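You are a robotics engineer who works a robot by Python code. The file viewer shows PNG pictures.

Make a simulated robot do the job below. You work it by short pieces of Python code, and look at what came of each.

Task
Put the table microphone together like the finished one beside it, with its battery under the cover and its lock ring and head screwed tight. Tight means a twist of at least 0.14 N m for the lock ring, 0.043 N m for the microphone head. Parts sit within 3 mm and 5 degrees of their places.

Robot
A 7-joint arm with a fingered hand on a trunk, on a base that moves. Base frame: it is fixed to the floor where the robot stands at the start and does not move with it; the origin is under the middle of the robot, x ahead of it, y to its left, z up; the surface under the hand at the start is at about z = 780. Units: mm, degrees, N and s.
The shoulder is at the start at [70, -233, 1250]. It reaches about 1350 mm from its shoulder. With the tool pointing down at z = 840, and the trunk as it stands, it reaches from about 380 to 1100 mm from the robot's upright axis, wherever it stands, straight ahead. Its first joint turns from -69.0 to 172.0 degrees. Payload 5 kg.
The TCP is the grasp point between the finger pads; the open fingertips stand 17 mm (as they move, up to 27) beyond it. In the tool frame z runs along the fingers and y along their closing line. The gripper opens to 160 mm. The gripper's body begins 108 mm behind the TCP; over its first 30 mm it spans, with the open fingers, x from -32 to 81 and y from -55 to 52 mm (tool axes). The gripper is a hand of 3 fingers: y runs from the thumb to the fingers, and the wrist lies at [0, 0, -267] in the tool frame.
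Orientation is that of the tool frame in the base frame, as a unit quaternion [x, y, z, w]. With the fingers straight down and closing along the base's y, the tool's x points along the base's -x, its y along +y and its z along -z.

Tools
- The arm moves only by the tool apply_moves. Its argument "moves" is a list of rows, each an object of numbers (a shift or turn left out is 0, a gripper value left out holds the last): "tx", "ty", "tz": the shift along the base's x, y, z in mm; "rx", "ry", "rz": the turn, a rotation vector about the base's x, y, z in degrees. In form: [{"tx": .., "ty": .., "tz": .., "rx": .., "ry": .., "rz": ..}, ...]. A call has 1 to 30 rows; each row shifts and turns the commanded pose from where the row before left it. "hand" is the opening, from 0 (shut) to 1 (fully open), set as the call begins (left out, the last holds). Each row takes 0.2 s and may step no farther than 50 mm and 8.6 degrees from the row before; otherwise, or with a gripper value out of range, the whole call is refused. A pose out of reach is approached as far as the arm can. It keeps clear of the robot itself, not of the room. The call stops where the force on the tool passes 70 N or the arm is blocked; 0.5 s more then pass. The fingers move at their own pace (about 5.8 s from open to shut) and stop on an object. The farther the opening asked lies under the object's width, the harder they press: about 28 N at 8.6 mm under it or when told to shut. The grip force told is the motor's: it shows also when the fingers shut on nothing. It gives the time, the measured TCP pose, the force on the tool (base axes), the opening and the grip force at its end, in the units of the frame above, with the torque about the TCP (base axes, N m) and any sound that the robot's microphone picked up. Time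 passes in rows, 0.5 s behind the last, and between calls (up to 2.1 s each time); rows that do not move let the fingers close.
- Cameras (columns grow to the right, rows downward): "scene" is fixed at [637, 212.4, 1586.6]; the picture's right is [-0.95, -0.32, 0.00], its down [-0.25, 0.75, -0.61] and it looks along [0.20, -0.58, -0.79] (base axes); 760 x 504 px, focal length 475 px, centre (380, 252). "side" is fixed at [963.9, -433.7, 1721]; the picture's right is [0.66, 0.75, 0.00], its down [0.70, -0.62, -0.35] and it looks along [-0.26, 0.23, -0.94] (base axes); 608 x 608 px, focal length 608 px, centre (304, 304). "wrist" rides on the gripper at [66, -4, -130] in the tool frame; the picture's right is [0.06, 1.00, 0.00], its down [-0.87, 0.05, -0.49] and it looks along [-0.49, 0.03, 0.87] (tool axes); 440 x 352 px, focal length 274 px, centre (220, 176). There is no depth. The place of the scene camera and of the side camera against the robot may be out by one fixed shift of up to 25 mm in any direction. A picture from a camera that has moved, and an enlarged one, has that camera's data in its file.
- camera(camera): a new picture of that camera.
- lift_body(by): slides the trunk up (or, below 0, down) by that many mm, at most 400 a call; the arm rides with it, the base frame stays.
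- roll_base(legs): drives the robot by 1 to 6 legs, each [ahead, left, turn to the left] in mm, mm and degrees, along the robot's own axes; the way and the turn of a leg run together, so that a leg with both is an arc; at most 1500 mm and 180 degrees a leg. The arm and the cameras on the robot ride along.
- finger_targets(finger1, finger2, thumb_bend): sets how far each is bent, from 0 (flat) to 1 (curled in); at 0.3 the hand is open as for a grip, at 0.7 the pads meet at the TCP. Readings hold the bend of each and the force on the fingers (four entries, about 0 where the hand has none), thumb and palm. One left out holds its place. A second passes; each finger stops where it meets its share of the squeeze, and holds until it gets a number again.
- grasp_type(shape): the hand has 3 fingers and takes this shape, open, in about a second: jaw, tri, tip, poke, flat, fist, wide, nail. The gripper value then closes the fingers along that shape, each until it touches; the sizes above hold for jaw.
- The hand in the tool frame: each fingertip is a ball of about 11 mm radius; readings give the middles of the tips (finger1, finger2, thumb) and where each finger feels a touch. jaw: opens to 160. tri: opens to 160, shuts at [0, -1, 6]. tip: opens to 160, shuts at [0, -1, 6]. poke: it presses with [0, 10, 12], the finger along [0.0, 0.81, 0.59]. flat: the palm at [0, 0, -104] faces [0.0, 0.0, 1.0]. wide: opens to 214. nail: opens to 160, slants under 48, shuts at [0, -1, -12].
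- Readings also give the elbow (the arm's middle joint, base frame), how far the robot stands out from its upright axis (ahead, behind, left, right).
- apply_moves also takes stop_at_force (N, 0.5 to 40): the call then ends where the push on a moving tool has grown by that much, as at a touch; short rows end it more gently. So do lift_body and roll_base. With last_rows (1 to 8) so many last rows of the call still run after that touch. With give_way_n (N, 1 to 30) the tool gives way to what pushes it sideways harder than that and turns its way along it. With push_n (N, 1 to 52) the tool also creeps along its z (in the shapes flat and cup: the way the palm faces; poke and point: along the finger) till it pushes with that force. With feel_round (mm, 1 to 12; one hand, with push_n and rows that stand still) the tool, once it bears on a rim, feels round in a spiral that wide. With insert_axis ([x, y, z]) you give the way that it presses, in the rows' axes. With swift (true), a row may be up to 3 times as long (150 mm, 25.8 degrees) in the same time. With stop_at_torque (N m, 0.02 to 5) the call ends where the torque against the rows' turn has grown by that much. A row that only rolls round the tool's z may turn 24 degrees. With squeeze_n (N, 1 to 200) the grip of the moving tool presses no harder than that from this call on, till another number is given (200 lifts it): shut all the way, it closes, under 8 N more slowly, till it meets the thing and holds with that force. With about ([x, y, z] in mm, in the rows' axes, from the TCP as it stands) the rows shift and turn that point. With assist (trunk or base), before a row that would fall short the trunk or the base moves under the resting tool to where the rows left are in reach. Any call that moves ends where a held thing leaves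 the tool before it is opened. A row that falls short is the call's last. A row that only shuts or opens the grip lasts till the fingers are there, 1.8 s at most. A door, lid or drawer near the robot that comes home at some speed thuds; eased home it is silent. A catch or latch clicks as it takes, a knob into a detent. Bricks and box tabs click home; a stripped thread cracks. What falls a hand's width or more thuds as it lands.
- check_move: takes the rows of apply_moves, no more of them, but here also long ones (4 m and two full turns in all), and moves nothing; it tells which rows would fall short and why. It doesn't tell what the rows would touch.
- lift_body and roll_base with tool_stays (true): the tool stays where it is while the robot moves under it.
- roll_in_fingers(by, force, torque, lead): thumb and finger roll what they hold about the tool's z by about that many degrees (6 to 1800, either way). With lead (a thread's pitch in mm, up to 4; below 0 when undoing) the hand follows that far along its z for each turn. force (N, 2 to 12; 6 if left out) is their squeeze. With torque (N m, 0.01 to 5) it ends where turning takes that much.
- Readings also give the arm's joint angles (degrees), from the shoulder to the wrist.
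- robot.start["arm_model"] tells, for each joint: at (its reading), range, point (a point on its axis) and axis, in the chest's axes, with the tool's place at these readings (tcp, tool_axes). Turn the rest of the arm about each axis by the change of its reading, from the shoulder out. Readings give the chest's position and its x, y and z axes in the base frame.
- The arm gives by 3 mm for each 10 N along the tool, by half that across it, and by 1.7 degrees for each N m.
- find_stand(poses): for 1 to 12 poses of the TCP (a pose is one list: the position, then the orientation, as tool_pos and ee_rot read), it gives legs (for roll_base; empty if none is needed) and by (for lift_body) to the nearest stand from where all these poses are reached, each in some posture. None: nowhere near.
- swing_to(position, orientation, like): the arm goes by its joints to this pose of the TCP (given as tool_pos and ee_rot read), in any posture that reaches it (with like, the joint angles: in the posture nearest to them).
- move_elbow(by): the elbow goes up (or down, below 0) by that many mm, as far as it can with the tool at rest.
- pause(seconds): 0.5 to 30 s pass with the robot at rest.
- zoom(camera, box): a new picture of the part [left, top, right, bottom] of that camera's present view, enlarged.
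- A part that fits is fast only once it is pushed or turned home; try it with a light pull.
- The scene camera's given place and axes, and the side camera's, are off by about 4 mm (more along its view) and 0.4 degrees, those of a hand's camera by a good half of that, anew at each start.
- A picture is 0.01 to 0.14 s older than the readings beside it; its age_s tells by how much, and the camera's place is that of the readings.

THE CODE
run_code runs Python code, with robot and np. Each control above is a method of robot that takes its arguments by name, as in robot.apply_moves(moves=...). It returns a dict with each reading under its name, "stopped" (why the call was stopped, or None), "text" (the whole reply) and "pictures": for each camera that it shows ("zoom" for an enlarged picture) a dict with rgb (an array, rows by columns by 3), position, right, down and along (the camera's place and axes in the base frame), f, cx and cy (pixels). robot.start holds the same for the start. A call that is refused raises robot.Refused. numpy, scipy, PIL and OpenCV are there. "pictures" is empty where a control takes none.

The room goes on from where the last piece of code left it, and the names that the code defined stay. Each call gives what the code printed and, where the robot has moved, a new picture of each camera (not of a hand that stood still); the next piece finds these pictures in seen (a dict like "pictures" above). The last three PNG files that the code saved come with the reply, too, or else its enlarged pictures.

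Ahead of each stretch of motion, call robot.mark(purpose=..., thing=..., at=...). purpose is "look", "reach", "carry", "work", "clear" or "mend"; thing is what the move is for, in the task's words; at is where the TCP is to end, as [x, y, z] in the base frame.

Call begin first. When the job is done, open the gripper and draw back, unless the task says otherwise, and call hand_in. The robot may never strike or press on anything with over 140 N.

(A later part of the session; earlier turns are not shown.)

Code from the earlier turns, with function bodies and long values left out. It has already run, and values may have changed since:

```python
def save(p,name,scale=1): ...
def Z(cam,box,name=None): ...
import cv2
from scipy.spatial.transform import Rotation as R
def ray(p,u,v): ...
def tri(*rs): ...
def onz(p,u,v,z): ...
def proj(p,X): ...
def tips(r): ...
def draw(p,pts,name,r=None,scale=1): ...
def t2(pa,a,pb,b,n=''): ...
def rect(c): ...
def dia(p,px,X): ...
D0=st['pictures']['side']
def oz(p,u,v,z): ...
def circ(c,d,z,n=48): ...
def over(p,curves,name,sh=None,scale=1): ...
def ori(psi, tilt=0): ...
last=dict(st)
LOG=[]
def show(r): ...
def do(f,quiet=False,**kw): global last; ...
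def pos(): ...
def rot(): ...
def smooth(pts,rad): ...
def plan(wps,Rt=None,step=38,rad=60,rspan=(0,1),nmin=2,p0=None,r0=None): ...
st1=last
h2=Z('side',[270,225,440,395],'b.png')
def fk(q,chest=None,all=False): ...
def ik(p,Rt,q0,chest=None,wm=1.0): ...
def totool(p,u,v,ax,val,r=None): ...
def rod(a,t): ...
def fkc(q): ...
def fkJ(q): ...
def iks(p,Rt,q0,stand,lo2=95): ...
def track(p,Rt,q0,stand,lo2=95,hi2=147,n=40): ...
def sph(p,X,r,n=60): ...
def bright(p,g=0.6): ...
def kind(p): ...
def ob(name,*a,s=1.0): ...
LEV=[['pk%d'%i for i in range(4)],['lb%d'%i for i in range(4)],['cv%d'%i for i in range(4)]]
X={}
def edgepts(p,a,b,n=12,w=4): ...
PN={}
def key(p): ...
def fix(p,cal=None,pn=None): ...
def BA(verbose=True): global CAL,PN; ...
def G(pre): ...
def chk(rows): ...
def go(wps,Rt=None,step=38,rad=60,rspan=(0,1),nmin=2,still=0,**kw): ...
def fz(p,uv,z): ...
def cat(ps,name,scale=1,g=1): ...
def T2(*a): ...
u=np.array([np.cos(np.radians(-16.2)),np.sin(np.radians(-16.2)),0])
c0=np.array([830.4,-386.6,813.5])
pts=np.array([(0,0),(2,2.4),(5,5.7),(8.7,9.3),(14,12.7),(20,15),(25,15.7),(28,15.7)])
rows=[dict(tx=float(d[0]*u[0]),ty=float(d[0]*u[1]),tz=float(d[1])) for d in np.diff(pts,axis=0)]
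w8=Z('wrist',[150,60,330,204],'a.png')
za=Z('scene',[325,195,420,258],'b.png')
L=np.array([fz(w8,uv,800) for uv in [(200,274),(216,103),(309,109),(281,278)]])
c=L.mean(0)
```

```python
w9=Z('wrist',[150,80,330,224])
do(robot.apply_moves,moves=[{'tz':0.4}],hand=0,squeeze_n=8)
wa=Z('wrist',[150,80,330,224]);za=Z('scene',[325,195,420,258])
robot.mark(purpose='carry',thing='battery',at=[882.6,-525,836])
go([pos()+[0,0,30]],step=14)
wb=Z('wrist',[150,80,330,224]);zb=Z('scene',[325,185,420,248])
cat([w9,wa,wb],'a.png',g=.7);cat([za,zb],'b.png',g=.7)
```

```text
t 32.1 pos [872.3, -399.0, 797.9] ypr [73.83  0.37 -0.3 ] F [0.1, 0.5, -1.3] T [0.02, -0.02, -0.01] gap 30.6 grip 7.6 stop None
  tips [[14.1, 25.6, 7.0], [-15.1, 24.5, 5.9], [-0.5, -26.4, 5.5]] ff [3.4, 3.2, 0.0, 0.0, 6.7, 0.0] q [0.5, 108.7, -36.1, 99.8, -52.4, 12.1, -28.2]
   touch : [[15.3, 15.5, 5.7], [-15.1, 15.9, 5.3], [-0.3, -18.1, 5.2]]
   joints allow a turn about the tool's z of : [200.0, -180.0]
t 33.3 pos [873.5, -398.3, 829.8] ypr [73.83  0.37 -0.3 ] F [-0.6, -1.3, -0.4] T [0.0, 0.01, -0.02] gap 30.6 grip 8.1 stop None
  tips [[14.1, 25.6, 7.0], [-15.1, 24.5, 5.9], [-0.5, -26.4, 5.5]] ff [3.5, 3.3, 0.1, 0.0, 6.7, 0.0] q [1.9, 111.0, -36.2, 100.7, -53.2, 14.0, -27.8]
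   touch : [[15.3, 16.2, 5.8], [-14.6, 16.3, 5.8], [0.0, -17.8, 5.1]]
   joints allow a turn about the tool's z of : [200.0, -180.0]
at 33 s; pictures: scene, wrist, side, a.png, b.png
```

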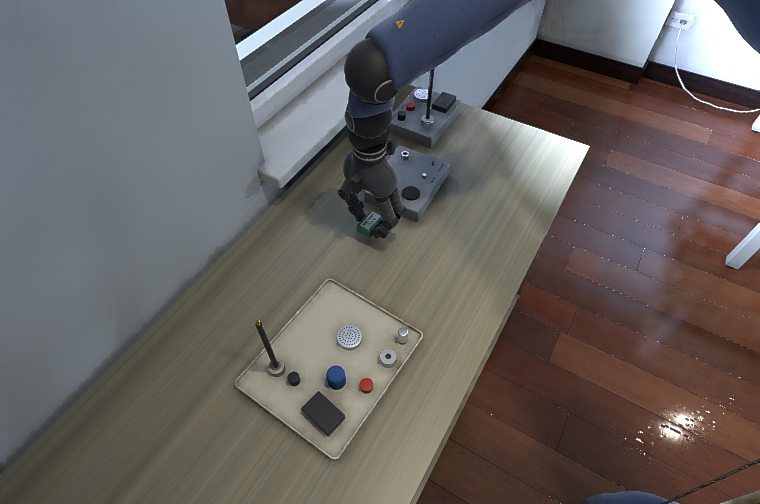

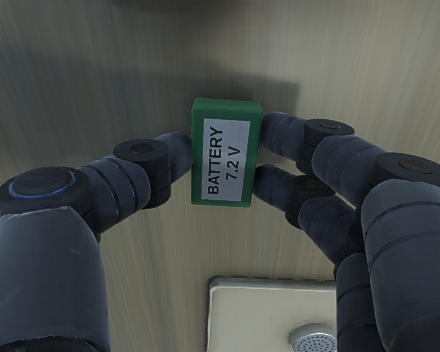

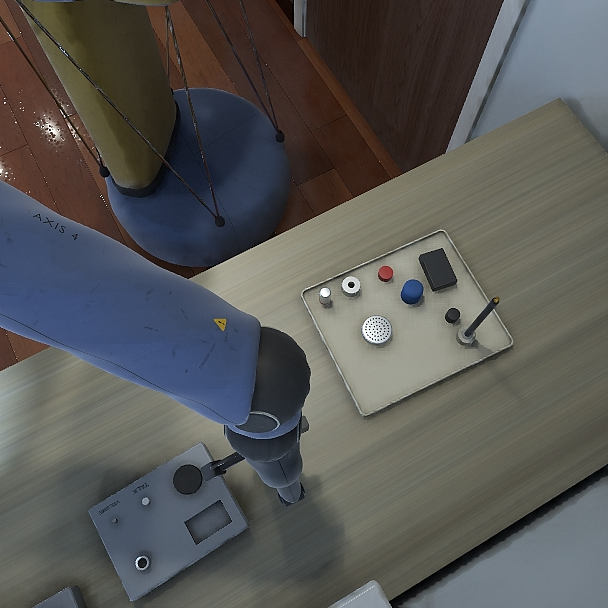

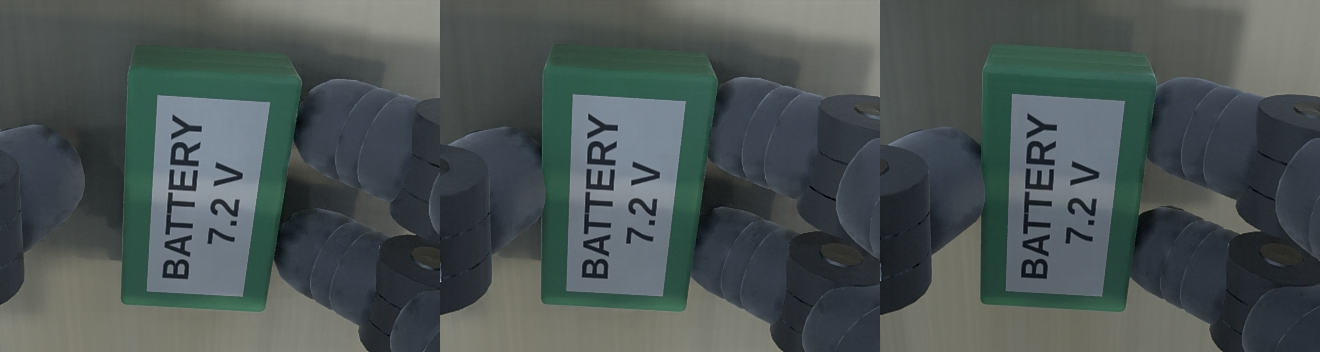

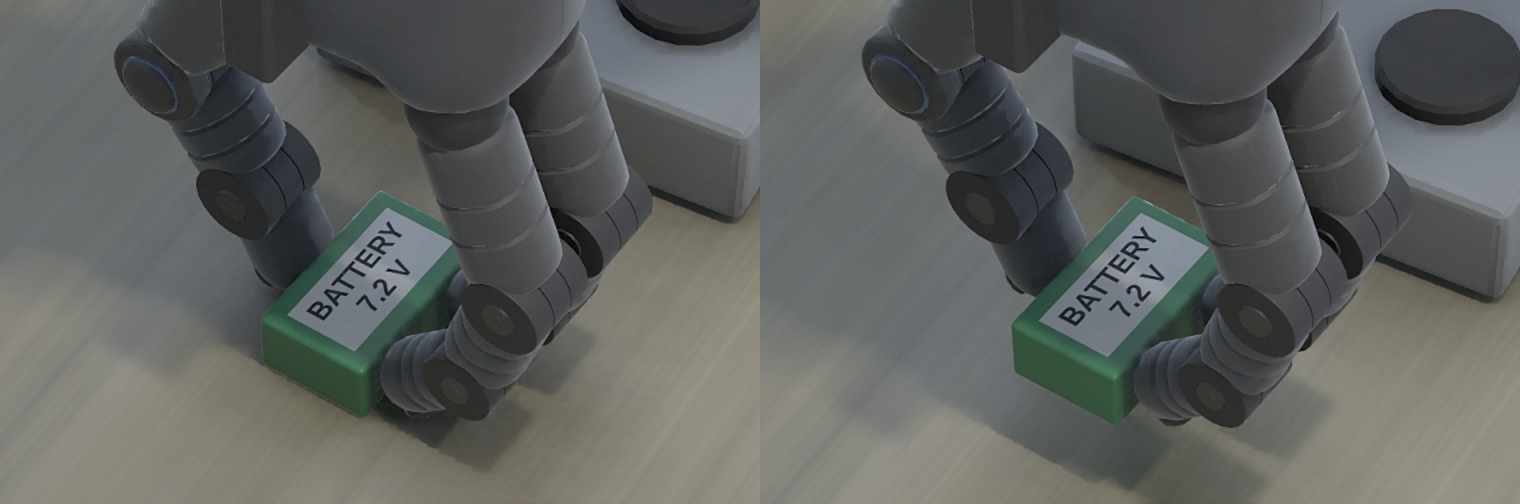

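```python
def quad(p,guess,w=3):
    g=np.array(guess,float);Ls=[]
    for i in range(4):
        a,b=g[i],g[(i+1)%4];e=edgepts(p,a+(b-a)*.12,a+(b-a)*.88,10,w);m=e.mean(0);n=np.linalg.svd(e-m)[2][1];Ls.append(np.r_[n,-n@m])
    out=[]
    for i in range(4): x=np.cross(Ls[i-1],Ls[i]);out.append(x[:2]/x[2])
    return np.array(out)
q9=quad(w9,[(147,291),(157,95),(270,102),(244,296)]);qa=quad(wa,[(126,290),(133,94),(246,101),(223,296)]);qb=quad(wb,[(126,290),(132,94),(246,101),(222,296)])
print(q9,qa,qb)
for p,q in [(w9,q9),(wa,qa)]: rect(np.array([fz(p,uv,800) for uv in q]))
for i,uv in {0:(287,314),1:(388,207),3:(355,351)}.items(): T2(wa,qa[i],za,uv)
for i,uv in {0:(277,319),1:(380,212),3:(349,357)}.items(): T2(wb,qb[i],zb,uv)
for p,s in [(w8,LOG[-5]),(w9,LOG[-3]),(wa,LOG[-2]),(wb,LOG[-1])]:
    Ri=R.from_quat(s['ee_rot']).inv(); print(s['tool_pos'],p['position'],Ri.apply(p['position']-np.array(s['tool_pos'])),Ri.apply(p['along'])*100,Ri.apply(p['right'])*100)
```

```text
[[146.75 291.43]
 [157.45  95.18]
 [270.19 102.39]
 [242.83 296.76]] [[126.21 291.06]
 [132.8   94.25]
 [245.92 101.28]
 [222.8  296.46]] [[125.72 291.13]
 [131.87  93.94]
 [245.04 100.9 ]
 [222.25 296.63]]
centre [ 870.34 -396.73  800.  ]
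 len 46.6 ang -106.2
 len 22.4 ang 163.8
 len 46.6 ang 73.8
 len 22.3 ang -16.2
centre [ 875.03 -398.02  800.  ]
 len 46.7 ang -106.0
 len 22.4 ang 163.9
 len 46.7 ang 74.0
 len 22.4 ang -16.2
[ 891.62 -379.78  801.6 ] [0.24, 0.24]
[ 878.7  -424.15  801.69] [0.43, 0.43]
[ 870.31 -373.58  801.52] [0.32, 0.32]
[ 892.46 -379.02  832.25] [0.38, 0.38]
[ 879.61 -423.11  832.38] [0.18, 0.18]
[ 870.93 -372.92  832.16] [0.12, 0.12]
[888.0, -403.2, 829.8] [ 874.5 -468.4  961.2] [  66.07   -4.69 -131.57] [-48.98   2.92  87.14] [ 6.03 99.81  0.04]
[872.3, -399.0, 798.1] [ 859.3 -462.5  930.4] [  65.51   -5.51 -131.84] [-49.1    3.07  87.07] [ 6.2  99.81 -0.03]
[872.3, -399.0, 797.9] [ 859.3 -462.5  930.3] [  65.45   -5.88 -131.96] [-49.04   3.25  87.09] [ 6.21 99.81 -0.25]
[873.5, -398.3, 829.8] [ 859.5 -461.2  959.7] [  65.14   -4.74 -129.46] [-49.12   3.17  87.05] [ 6.09 99.81 -0.21]
at 33 s; pictures: none, as the robot has not moved
```

```python
go([[875,-420,868],[881.6,-526.8,868],[881.6,-526.8,852]],ori(80.3),step=24,rad=30,rspan=(0,.8))
wc=Z('wrist',[150,60,330,204+16]);zd=Z('scene',[345,140,440,203],'b.png')
save(wc,'a.png',2)
print(proj(fix(wc),G('pk'))*2,proj(fix(zd),G('pk')))
```

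```text
t 35.5 pos [881.2, -526.4, 851.6] ypr [80.18 -0.25 -0.06] F [-1.0, -0.4, -1.3] T [0.0, 0.0, 0.01] gap 30.6 grip 8.2 stop None
  tips [[14.1, 25.6, 7.0], [-15.1, 24.5, 5.9], [-0.5, -26.4, 5.5]] ff [3.4, 3.3, 0.0, 0.0, 6.8, 0.0] q [5.9, 115.5, -49.7, 92.4, -45.9, 23.6, -43.6]
   touch : [[14.9, 16.2, 5.4], [-15.2, 16.0, 5.7], [0.6, -17.2, 4.4]]
   joints allow a turn about the tool's z of : [230.0, -180.0]
[[241.9  146.97]
 [504.93 162.4 ]
 [458.78 532.17]
 [237.14 520.92]] [[320.85 268.64]
 [427.86 307.62]
 [335.67 432.61]
 [227.32 391.84]]
at 35 s; pictures: scene, wrist, side, b.png, a.png
```

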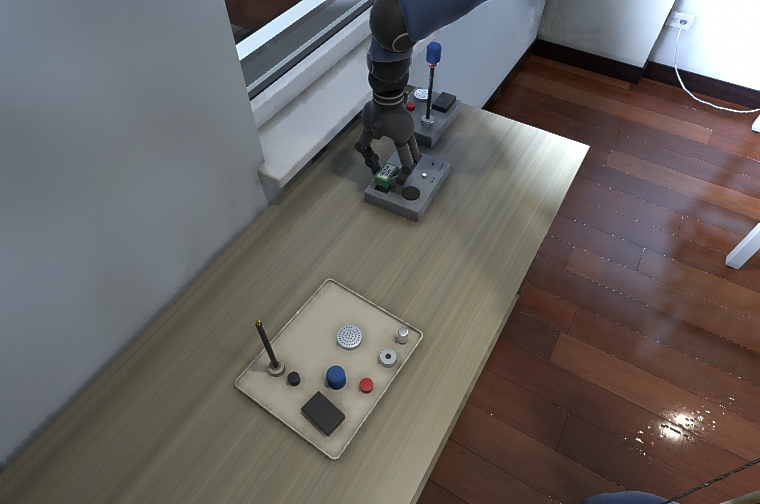

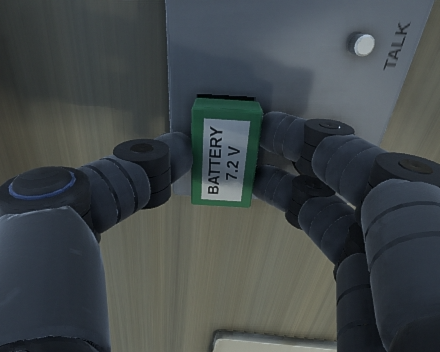

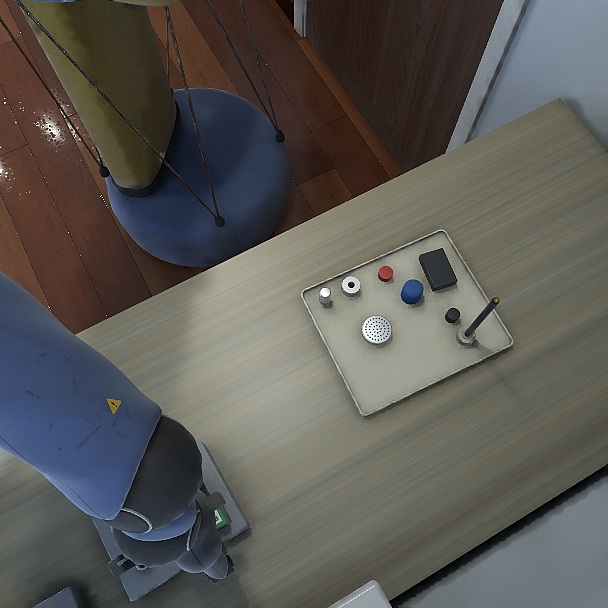

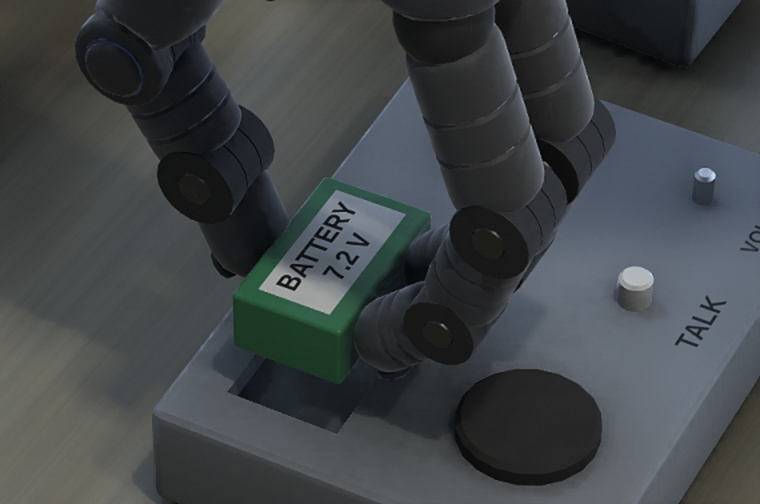

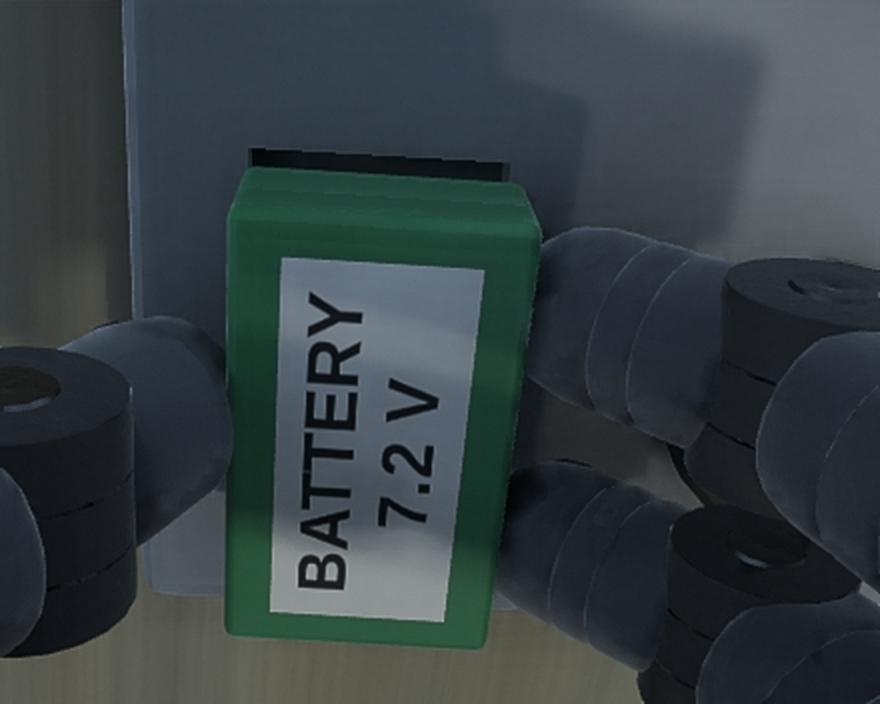

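```python
wd=Z('wrist',[320,10,410,82],'a.png');print(proj(fix(wd),X['talk']))
qw=quad(wc,np.array([(270,611),(282,257),(485,269),(444,622)])/2);qs=quad(zd,[(259,288),(336,190),(406,214),(329,315)])
for i in range(4): ob('ld%d'%i,wc,qw[i],zd,qs[i])
for i,uv in {0:(287,314),1:(388,207),3:(355,351)}.items(): ob('le%d'%i,wa,qa[i],za,uv)
LEV.append(['le0','le1','le3','lc0'])
ob('pk0',wc,(248/2,148/2));ob('pk1',wc,(510/2,163/2))
def blob(p,uv,tol=18,r=2):
    im=cv2.GaussianBlur(p['rgb'].astype('uint8'),(0,0),.6);m=np.zeros((im.shape[0]+2,im.shape[1]+2),'uint8')
    cv2.floodFill(im.copy(),m,(int(uv[0]),int(uv[1])),0,(tol,)*3,(tol,)*3,4|cv2.FLOODFILL_FIXED_RANGE|cv2.FLOODFILL_MASK_ONLY|(1<<8))
    c=max(cv2.findContours(m[1:-1,1:-1].copy(),cv2.RETR_EXTERNAL,cv2.CHAIN_APPROX_NONE)[0],key=len);e=cv2.fitEllipse(c);return np.array(e[0])+.5,e[1]
t=blob(wd,(220,171));print(t);ob('talk',wd,t[0],s=2)
BA();rect(G('pk'));rect(G('ld'));print(G('ld'),X['le0'],PN[key(wc)])
```

```text
[217.65 170.48]
(array([223.85, 169.65]), (77.79185485839844, 99.26883697509766))
[[  7.97   9.56  -5.89  -0.14  -0.06  -0.  ]
 [ 10.35   4.1  -12.13  -0.22  -0.05  -0.09]
 [ -2.82   1.02   2.34  -0.09  -0.09  -0.06]]
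centre [ 882.71 -525.06  819.25]
 len 34.7 ang 170.7
 len 56.9 ang 80.4
 len 34.4 ang -9.3
 len 56.9 ang -99.4
centre [ 882.4  -527.32  854.7 ]
 len 46.1 ang -99.6
 len 22.0 ang 170.5
 len 46.1 ang 80.5
 len 22.1 ang -9.4
[[ 897.12 -506.39  854.73]
 [ 889.45 -551.86  854.4 ]
 [ 867.72 -548.24  854.67]
 [ 875.33 -502.78  855.02]] [ 891.45 -380.18  800.83] [-0.65  0.14  0.02 -0.01 -0.07  0.01]
at 35 s; pictures: a.png
```

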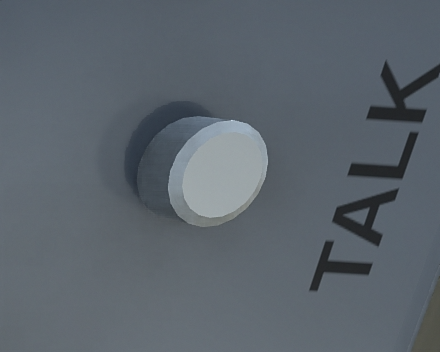

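```python
def mv(d,rv=(0,0,0),n=3,still=0,**kw):
    return do(robot.apply_moves,moves=[dict(tx=d[0]/n,ty=d[1]/n,tz=d[2]/n,rx=rv[0]/n,ry=rv[1]/n,rz=rv[2]/n)]*n+[{'tz':0}]*still,**kw)
do(robot.apply_moves,moves=[dict(tx=.15,ty=1.1,tz=-3),dict(tx=.15,ty=1.1,tz=-5),dict(tz=-4),dict(tz=-2)])
wc2=Z('wrist',[150,60,330,220]);zd2=Z('scene',[345,140,440,203],'b.png');wd2=Z('wrist',[330,10,420,82],'c.png')
save(wc2,'a.png',2)
Lp=G('ld')+[.3,2.2,-14]
qs2=quad(zd2,proj(fix(zd2),Lp),5);print(qs2-proj(fix(zd2),Lp))
qw2=quad(wc2,qw);print(qw2-qw)
```

```text
t 36.8 pos [882.9, -525.7, 838.4] ypr [80.18 -0.24  0.1 ] F [-2.4, 1.7, 1.1] T [-0.05, -0.01, 0.03] gap 30.8 grip 8.3 stop None
  tips [[14.1, 25.6, 7.0], [-15.1, 24.5, 5.9], [-0.5, -26.4, 5.5]] ff [4.2, 3.8, 0.0, 0.0, 6.3, 0.1] q [5.4, 114.3, -49.5, 92.0, -45.6, 22.8, -43.6]
   touch : [[14.6, 16.0, 5.6], [-15.0, 17.1, 6.0], [0.7, -18.1, 3.6]]
   joints allow a turn about the tool's z of : [230.0, -180.0]
[[-1.48 -1.94]
 [-1.59 -1.78]
 [-1.29 -1.71]
 [-1.34 -1.85]]
[[0.46 0.19]
 [0.35 0.13]
 [0.37 0.04]
 [0.45 0.16]]
at 37 s; pictures: scene, wrist, side, b.png, c.png, a.png
```

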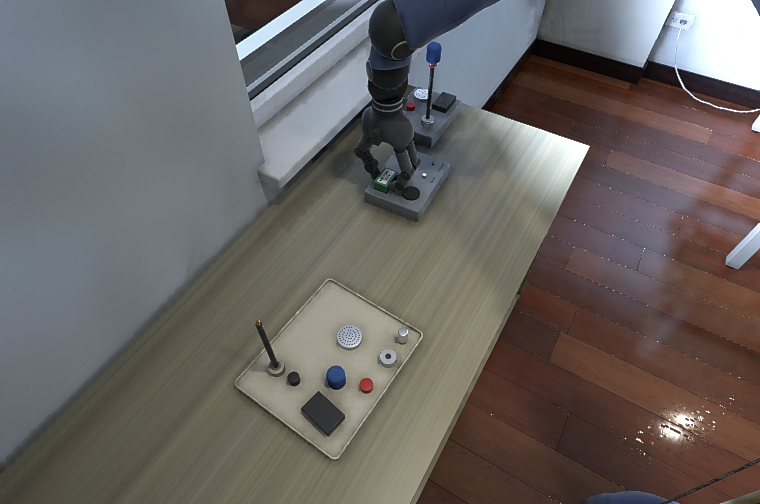

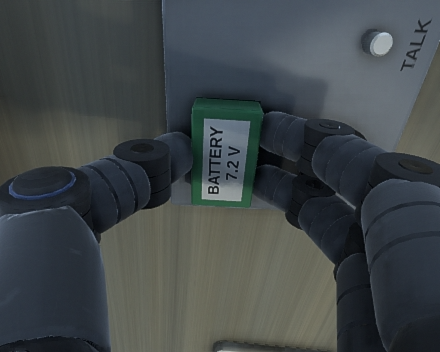

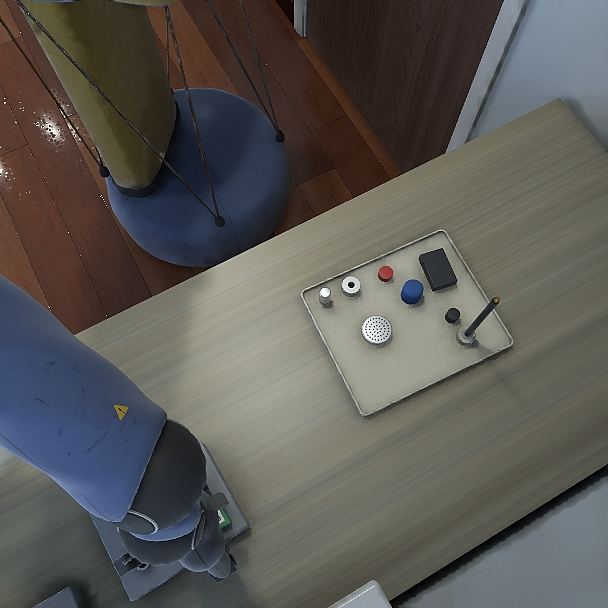

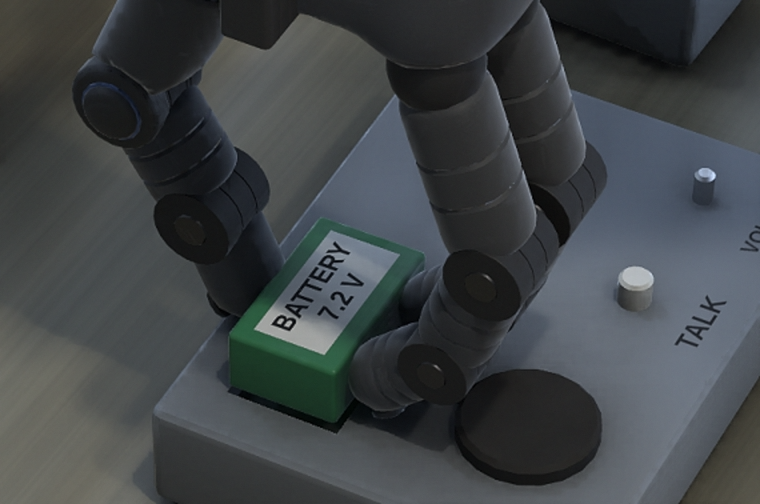

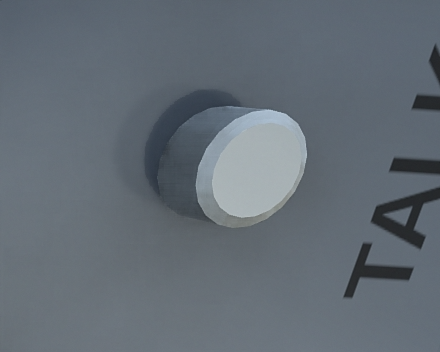

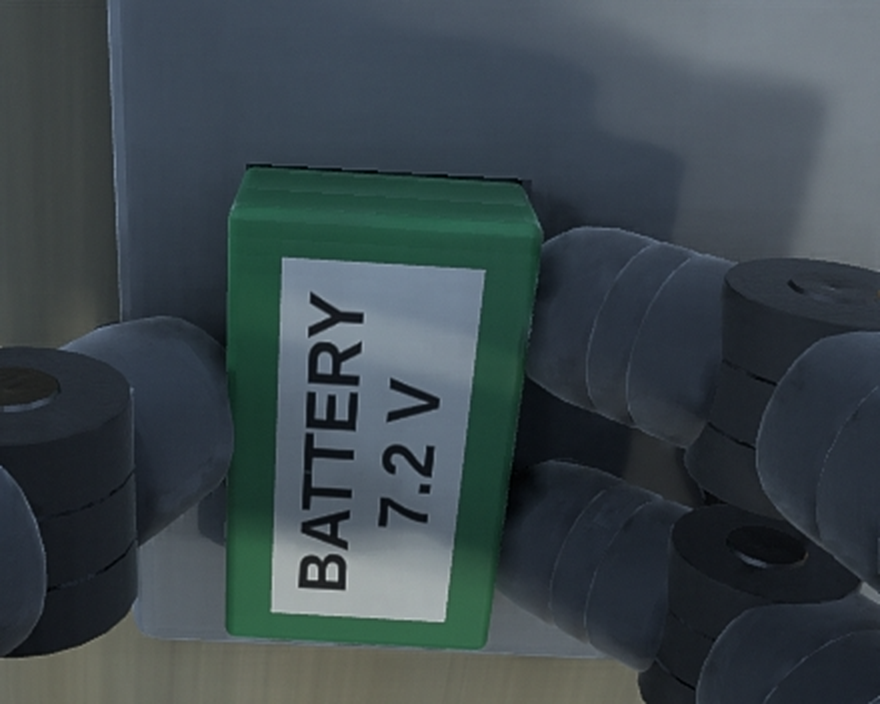

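```python
do(robot.apply_moves,moves=[dict(tx=-.5,ty=.5,tz=-.7)]+[dict(tz=-1)]*5,stop_at_force=4)
wc2=Z('wrist',[150,60,330,220]);zd2=Z('scene',[345,140,440,203],'b.png');save(wc2,'a.png',2)
print(quad(wc2,qw)-qw)
```

```text
t 38.2 pos [882.7, -524.2, 836.7] ypr [80.18 -0.07  0.09] F [-1.4, -0.7, 0.2] T [0.0, -0.01, 0.0] gap 31.7 grip 7.0 stop stopped in row 4: the force on the tool changed by as much as was asked; the commanded pose now lies on the row's line, as far along as the tool got
  tips [[14.1, 25.6, 7.0], [-15.1, 24.5, 5.9], [-0.4, -27.5, 4.3]] ff [5.5, 3.4, 0.0, 0.0, 7.6, 0.0] q [5.3, 114.3, -49.4, 92.0, -45.7, 22.6, -43.5]
   touch : [[15.7, 18.3, 8.2], [-14.8, 17.2, 5.9], [0.4, -16.5, 3.9]]
   joints allow a turn about the tool's z of : [230.0, -180.0]
   stopped in row 4 : the force on the tool changed by as much as was asked; the commanded pose now lies on the row's line, as far along as the tool got
[[ 2.34  0.81]
 [ 1.94  1.25]
 [ 2.22  0.42]
 [ 2.37 -0.2 ]]
at 38 s; pictures: scene, wrist, side, b.png, a.png
```

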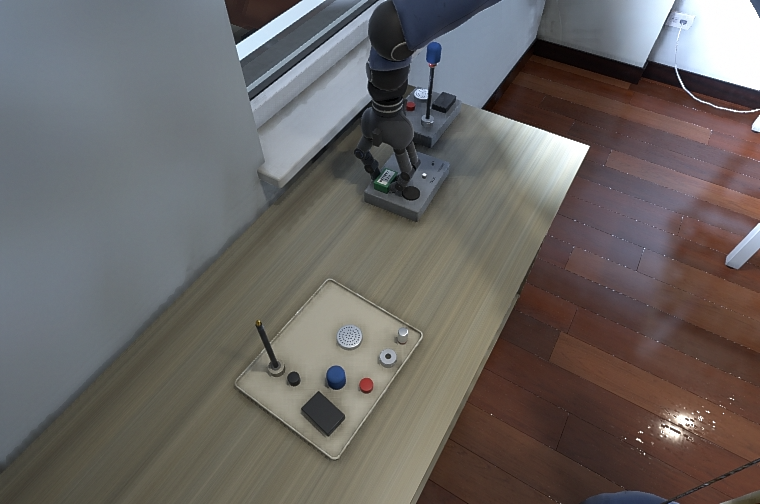

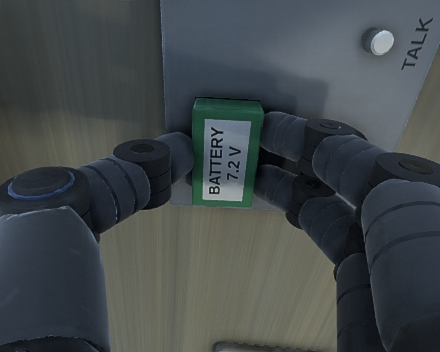

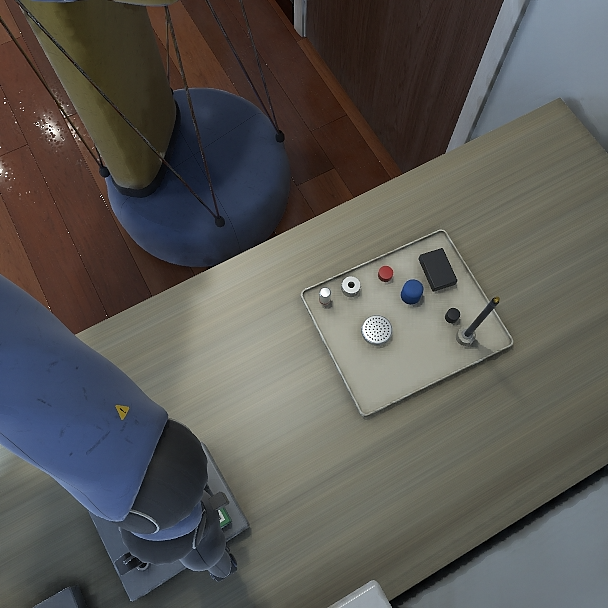

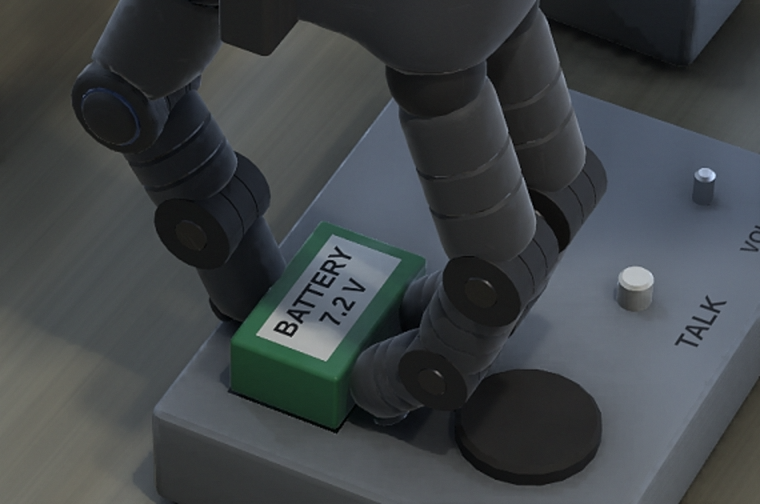

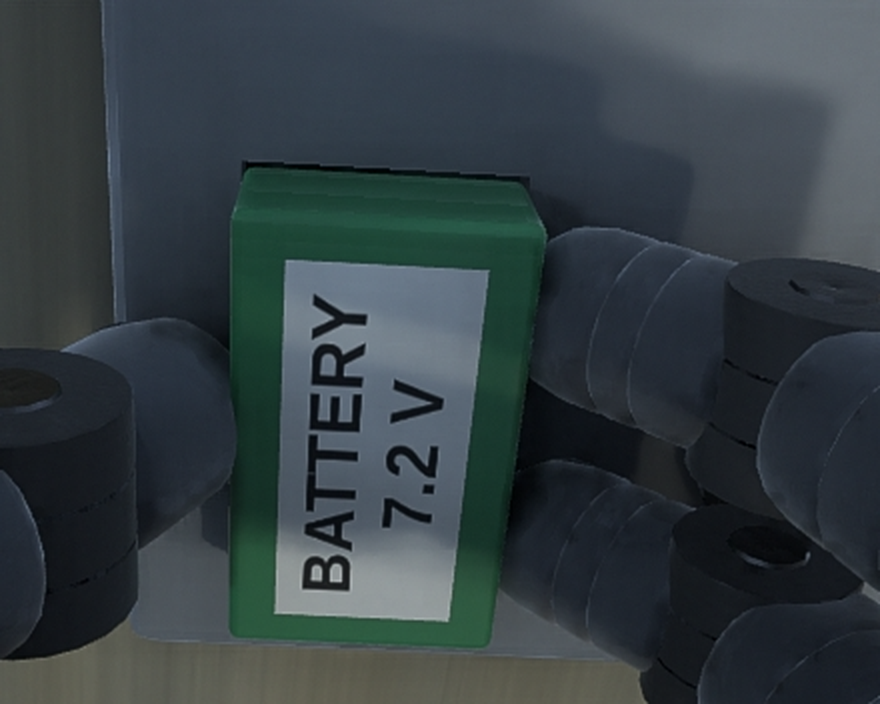

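```python
robot.mark(purpose='clear',thing='battery',at=[882.7,-524.6,861])
do(robot.apply_moves,moves=[dict(tz=0),dict(tz=0.3),dict(tz=1),dict(tz=6),dict(tz=11),dict(tz=6)],hand=40/160)
wc2=Z('wrist',[150,60,330,220]);zd2=Z('scene',[345,140,440,203],'b.png');save(wc2,'a.png',2)
```

```text
t 40.3 pos [881.8, -523.2, 861.5] ypr [80.18 -0.25 -0.06] F [0.4, -0.6, -0.7] T [-0.03, -0.01, 0.01] gap 39.5 grip 0.2 stop None
  tips [[14.4, 29.1, 7.2], [-15.3, 30.1, 5.9], [0.5, -31.7, 5.9]] ff [0.0, 0.1, 0.1, 0.0, 0.0, 0.0] q [6.1, 116.1, -49.3, 92.7, -46.3, 23.9, -43.4]
   joints allow a turn about the tool's z of : [230.0, -180.0]
at 40 s; pictures: scene, wrist, side, b.png, a.png
```

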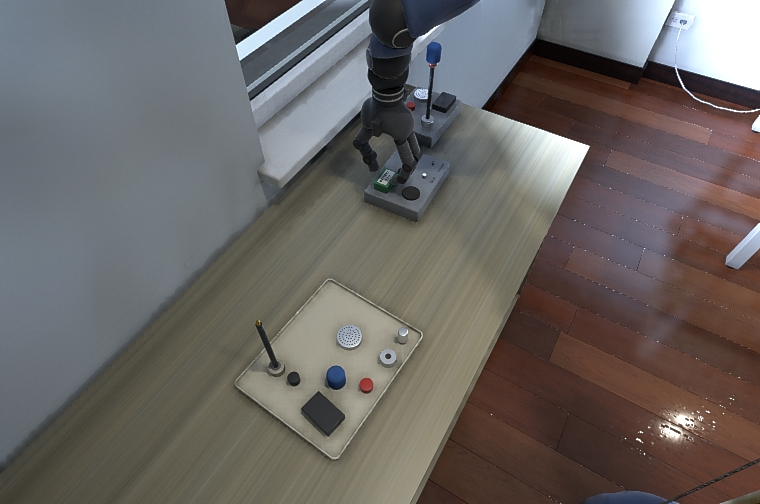

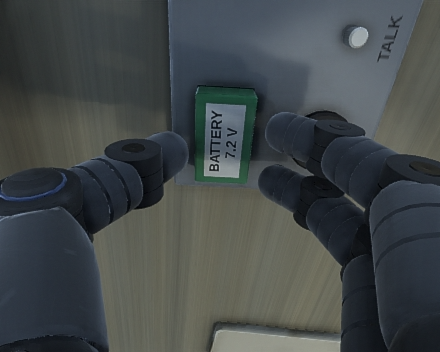

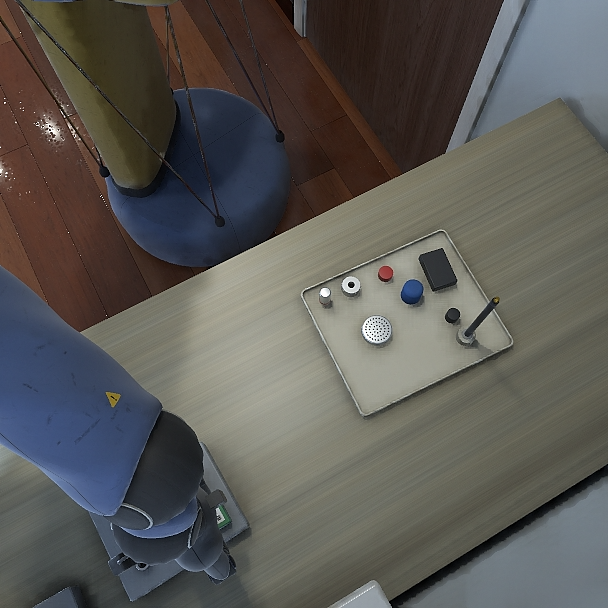

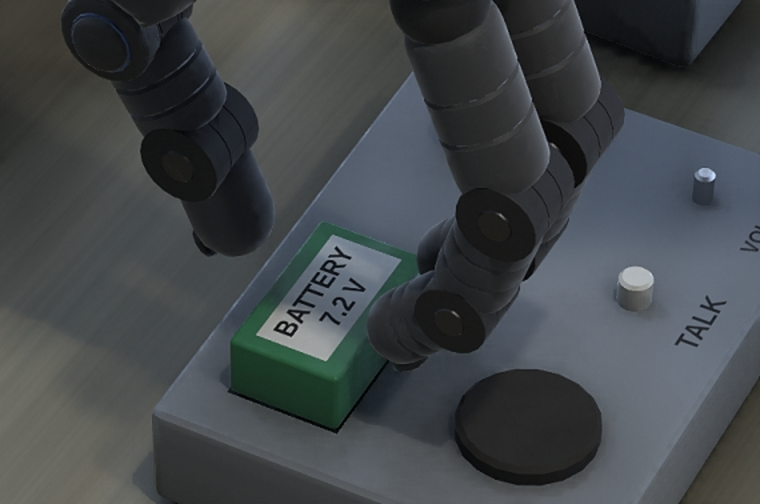

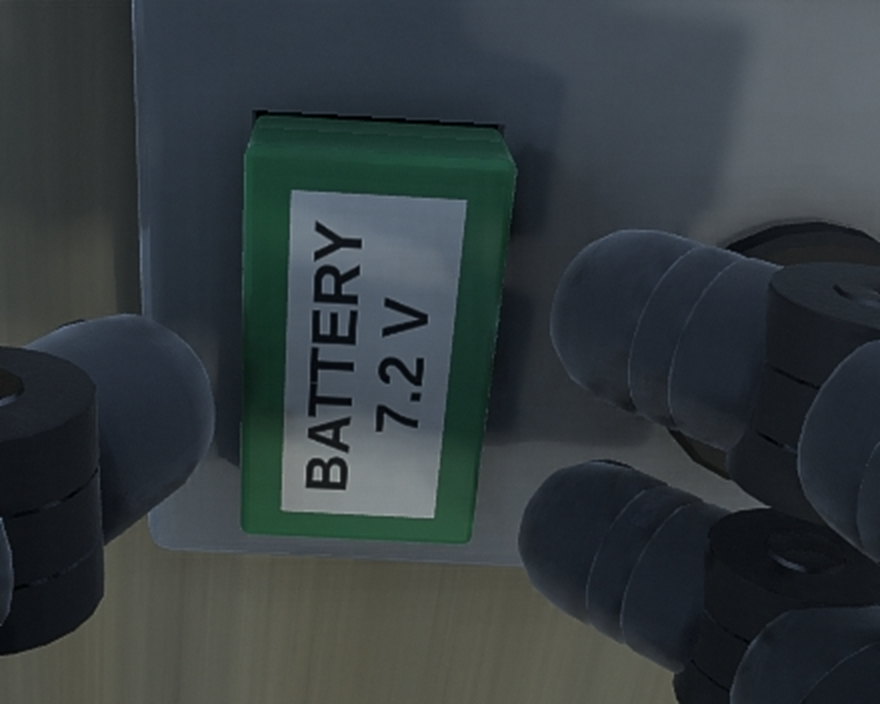

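```python
robot.mark(purpose='work',thing='battery',at=[882.6,-525,848])
do(robot.apply_moves,moves=[dict(tx=.1,ty=-.25,tz=-.5)]*5,hand=4/160,squeeze_n=200)
do(robot.apply_moves,moves=[dict(tz=-1.5)]*18,stop_at_force=22)
wc2=Z('wrist',[150,60,330,220]);zd2=Z('scene',[345,140,440,203],'b.png');save(wc2,'a.png',2)
```

```text
t 42.9 pos [881.4, -525.1, 857.6] ypr [80.18 -0.25 -0.06] F [0.0, -0.1, 0.6] T [0.0, 0.0, 0.0] gap 4.5 grip 0.1 stop None
  tips [[15.5, 13.2, 5.7], [-14.5, 12.0, 5.6], [0.3, -14.6, 4.9]] ff [0.0, 0.0, 0.0, 0.1, 0.0, 0.1] q [6.0, 115.9, -49.4, 92.5, -46.1, 23.9, -43.5]
   joints allow a turn about the tool's z of : [230.0, -180.0]
t 46.3 pos [882.6, -526.4, 848.2] ypr [80.34 -0.15  0.18] F [-0.7, -1.7, 2.9] T [-0.04, 0.05, 0.0] gap 4.9 grip 0.0 stop stopped in row 14: the force on the tool changed by as much as was asked; the commanded pose now lies on the row's line, as far along as the tool got
  tips [[14.8, 11.9, 6.2], [-14.6, 13.6, 5.9], [0.3, -14.6, 4.9]] ff [2.0, 0.7, 0.0, 0.0, 0.3, 0.1] q [5.5, 115.2, -49.2, 92.1, -46.1, 23.4, -43.6]
   touch : [[16.0, 10.0, 17.8], [-13.9, 9.5, 16.9], None]
   joints allow a turn about the tool's z of : [230.0, -180.0]
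   heard : snap
   stopped in row 14 : the force on the tool changed by as much as was asked; the commanded pose now lies on the row's line, as far along as the tool got
at 46 s; pictures: scene, wrist, side, b.png, a.png
```

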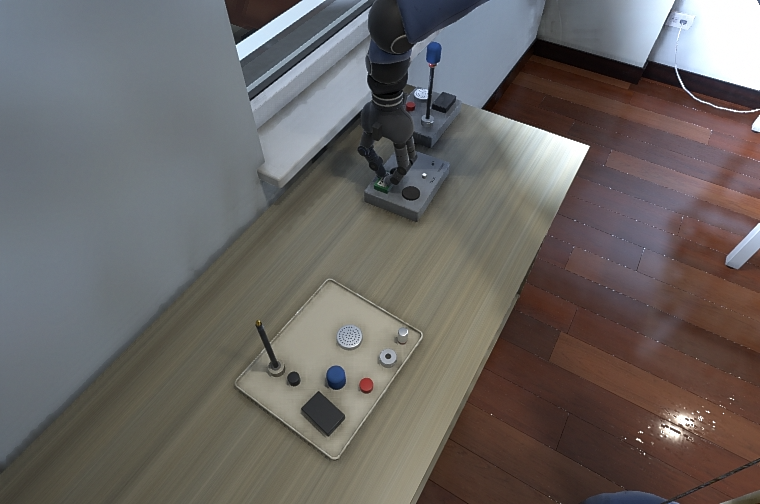

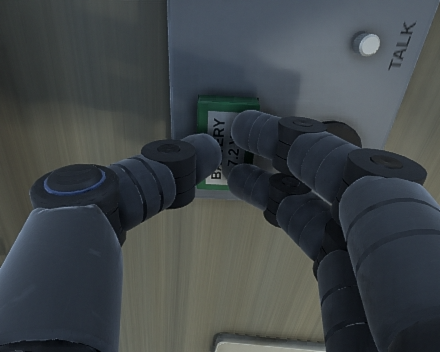

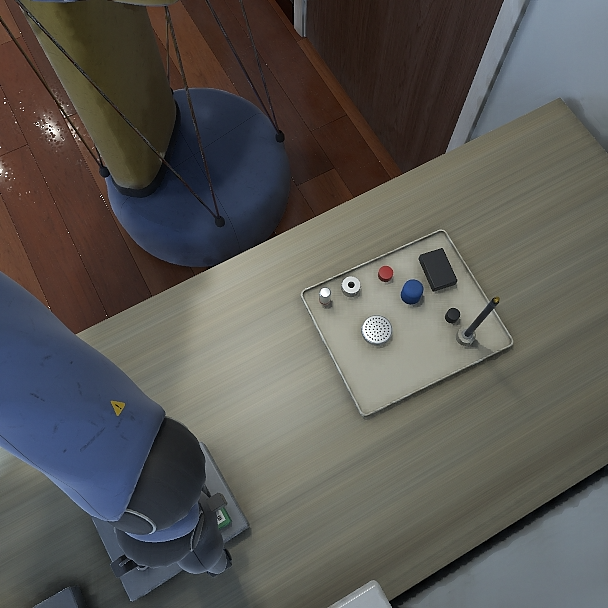

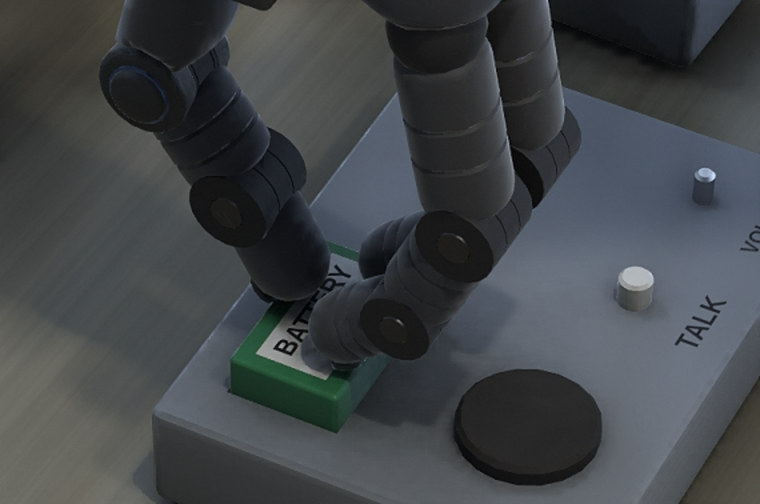

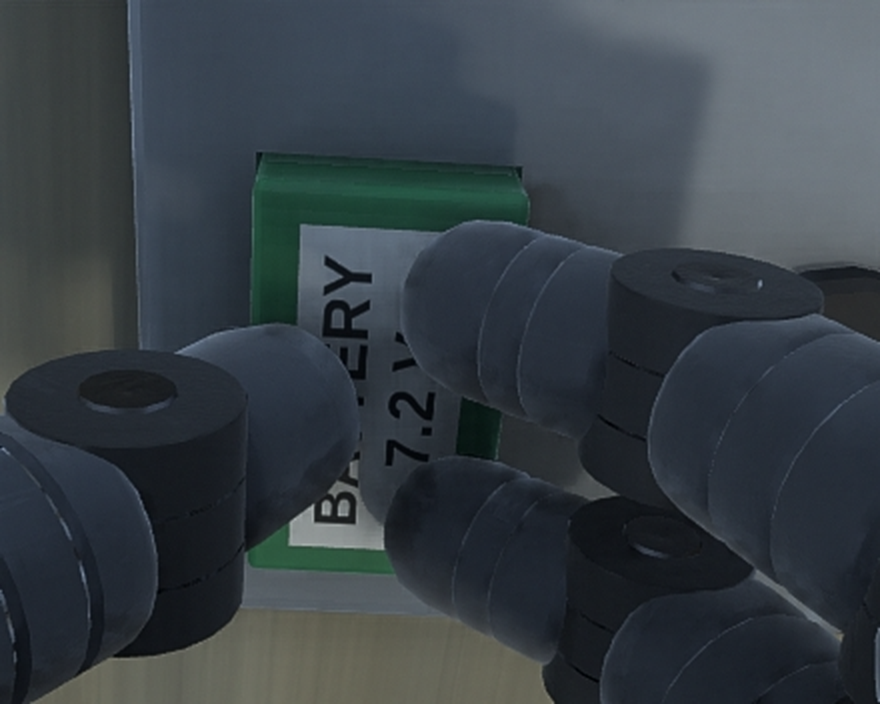

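```python
def totool(p,uv,ax,val,r=None):
    r=last if r is None else r
    o,d=ray(fix(p),*uv); Ri=R.from_quat(r['ee_rot']).inv(); o=Ri.apply(o-np.array(r['tool_pos'])); d=Ri.apply(d)
    return o+d*(val-o[ax])/d[ax]
sx=[s for s in LOG if abs(s['time_s']-35.5)<.05][0]
for n,uv,x in [('thumb dist',(186,187),-13),('thumb mid',(107,68),-14),('f dist',(438,333),-27),('f mid',(488,243),-28),('thumb disc edge',(157,180),-13),('f disc edge',(472,343),-27),('nail',(400,376),-15),('tnail',(216,270),-5)]: print(n,totool(zd,uv,0,x,sx))
for uv in [(443,230),(513,343),(364,415),(301,292)]: print(fz(D0,uv,790))
for n in ['foam','knob','red','ring','head','grille','stembot','stemtop']: print(n,X[n])
rect(G('cv'))
print('thumb width',totool(h2,(199,462),1,-60,st1),totool(h2,(309,488),1,-60,st1))
```

```text
thumb dist [-13.   -40.14 -20.72]
thumb mid [-14.   -63.34 -53.83]
f dist [-27.    44.86 -16.44]
f mid [-28.    58.32 -55.24]
thumb disc edge [-13.   -49.34 -19.35]
f disc edge [-27.    54.98 -17.42]
nail [-15.    28.27  17.57]
tnail [ -5.   -35.59  14.46]
[775.37  55.7  790.  ]
[986.75  -3.77 790.  ]
[ 914.8  -257.48  790.  ]
[ 702.1  -198.04  790.  ]
foam [821.38 -65.97 817.15]
knob [892.5  -43.06 800.08]
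red [769.13 -72.46 795.27]
ring [ 749.04 -131.64  800.1 ]
head [ 736.25 -176.85  819.74]
grille [ 830.25 -150.11  794.65]
stembot [929.78 -51.85 802.17]
stemtop [929.84 -51.36 957.44]
centre [820.76  -3.55 799.46]
 len 62.4 ang 157.7
 len 40.0 ang 66.9
 len 62.0 ang -22.2
 len 40.1 ang -112.5
thumb width [ 17.67 -60.   -31.44] [-19.78 -60.   -38.89]
at 46 s; pictures: none, as the robot has not moved
```

```python
zr=Z('scene',[275,385,395,465],'a.png');sr=Z('side',[400,220,500,320],'b.png')
```

```text
at 46 s; pictures: a.png, b.png
```

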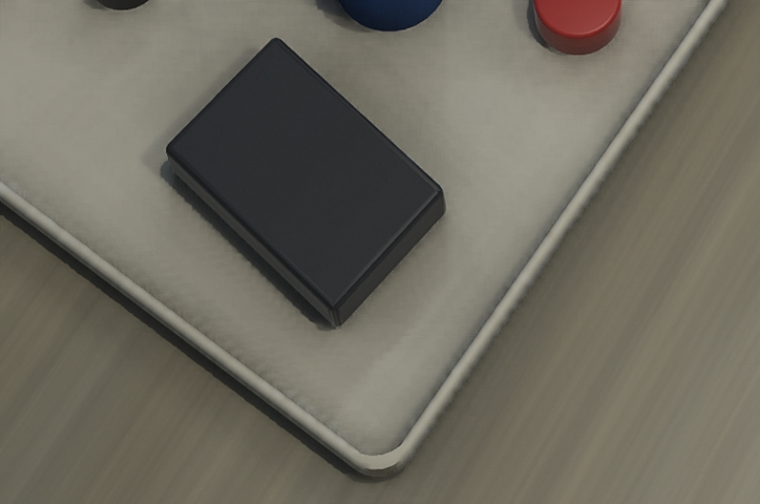

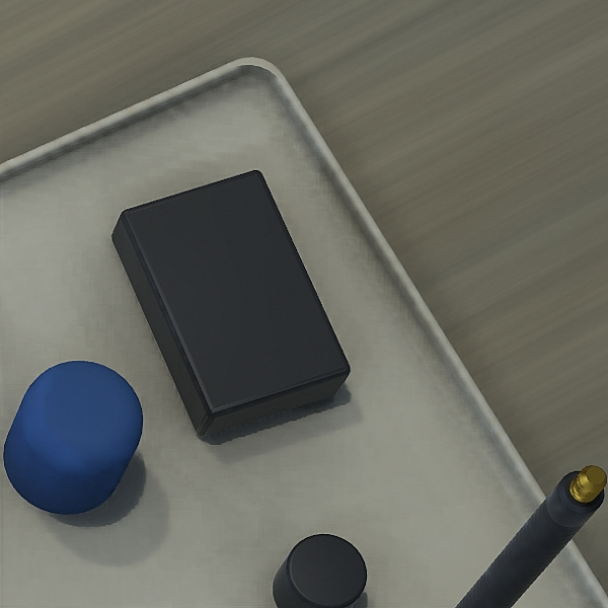

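```python
rc=T2(zr,(381,464),sr,(257,63));cb=T2(zr,(445,212),sr,(111,238))
cc=G('cv').mean(0);Ri=ori(-22.4).inv()
for uv in [(0,182),(180,318),(350,445)]: print('inner edge',fz(zr,uv,rc[2]-1.5),Ri.apply(fz(zr,uv,rc[2]-1.5)-cc))
for uv in [(410,430),(560,220),(712,0)]: print('near inner edge',fz(zr,uv,rc[2]-1.5),Ri.apply(fz(zr,uv,rc[2]-1.5)-cc))
for n in ['foam','knob','red','stembot']: print(n,Ri.apply(X[n]-cc))
```

```text
[775.49  55.35 788.76] [0.81, 0.81]
[784.64  -9.97 782.02] [0.25, 0.25]
inner edge [898.64  21.93 787.26] [-62.29  53.23  12.2 ]
inner edge [838.92  38.85 787.26] [-0.63 46.11 12.2 ]
inner edge [785.54  53.69 787.26] [54.37 39.49 12.2 ]
near inner edge [772.56  45.52 787.26] [63.27 27.   12.2 ]
near inner edge [754.52 -16.03 787.26] [ 56.49 -36.78  12.2 ]
near inner edge [735.25 -85.93 787.26] [  47.67 -108.75   12.2 ]
foam [-24.36 -57.48 -17.7 ]
knob [-81.38  -9.19  -0.62]
red [ 21.48 -83.39   4.19]
stembot [-119.2    -3.12   -2.71]
at 46 s; pictures: none, as the robot has not moved
```

```python
g=cc+ori(-22.4).apply([6.5,0,0]);g[2]=800
robot.mark(purpose='reach',thing='cover',at=list(g))
go([[880,-520,890],[g[0],g[1]-10,895],[g[0],g[1],838]],ori(-22.4),step=42,rad=70,rspan=(.08,.9),hand=46/160)
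print(g)
w=Z('wrist',[150,50,330,194]);save(bright(w,.7),'a.png',2)
print(proj(fix(w),G('cv'))*2)
z=Z('scene',[265,365,385,445],'b.png')
```

```text
t 50.7 pos [813.5, -0.2, 836.4] ypr [-22.49   0.11  -0.61] F [0.4, -0.6, 0.1] T [0.01, 0.0, -0.01] gap 46.7 grip 0.0 stop None
  tips [[14.8, 34.1, 5.2], [-14.4, 34.1, 5.7], [0.6, -35.4, 5.8]] ff [0.0, 0.0, 0.0, 0.0, 0.1, 0.1] q [-48.9, 125.7, 23.3, 113.3, -53.5, 9.3, 108.4]
   joints allow a turn about the tool's z of : [70.0, -290.0]
[814.75  -1.07 800.  ]
[[197.98 665.86]
 [201.66 230.91]
 [527.24 256.2 ]
 [473.69 682.22]]
at 51 s; pictures: scene, wrist, side, a.png, b.png
```

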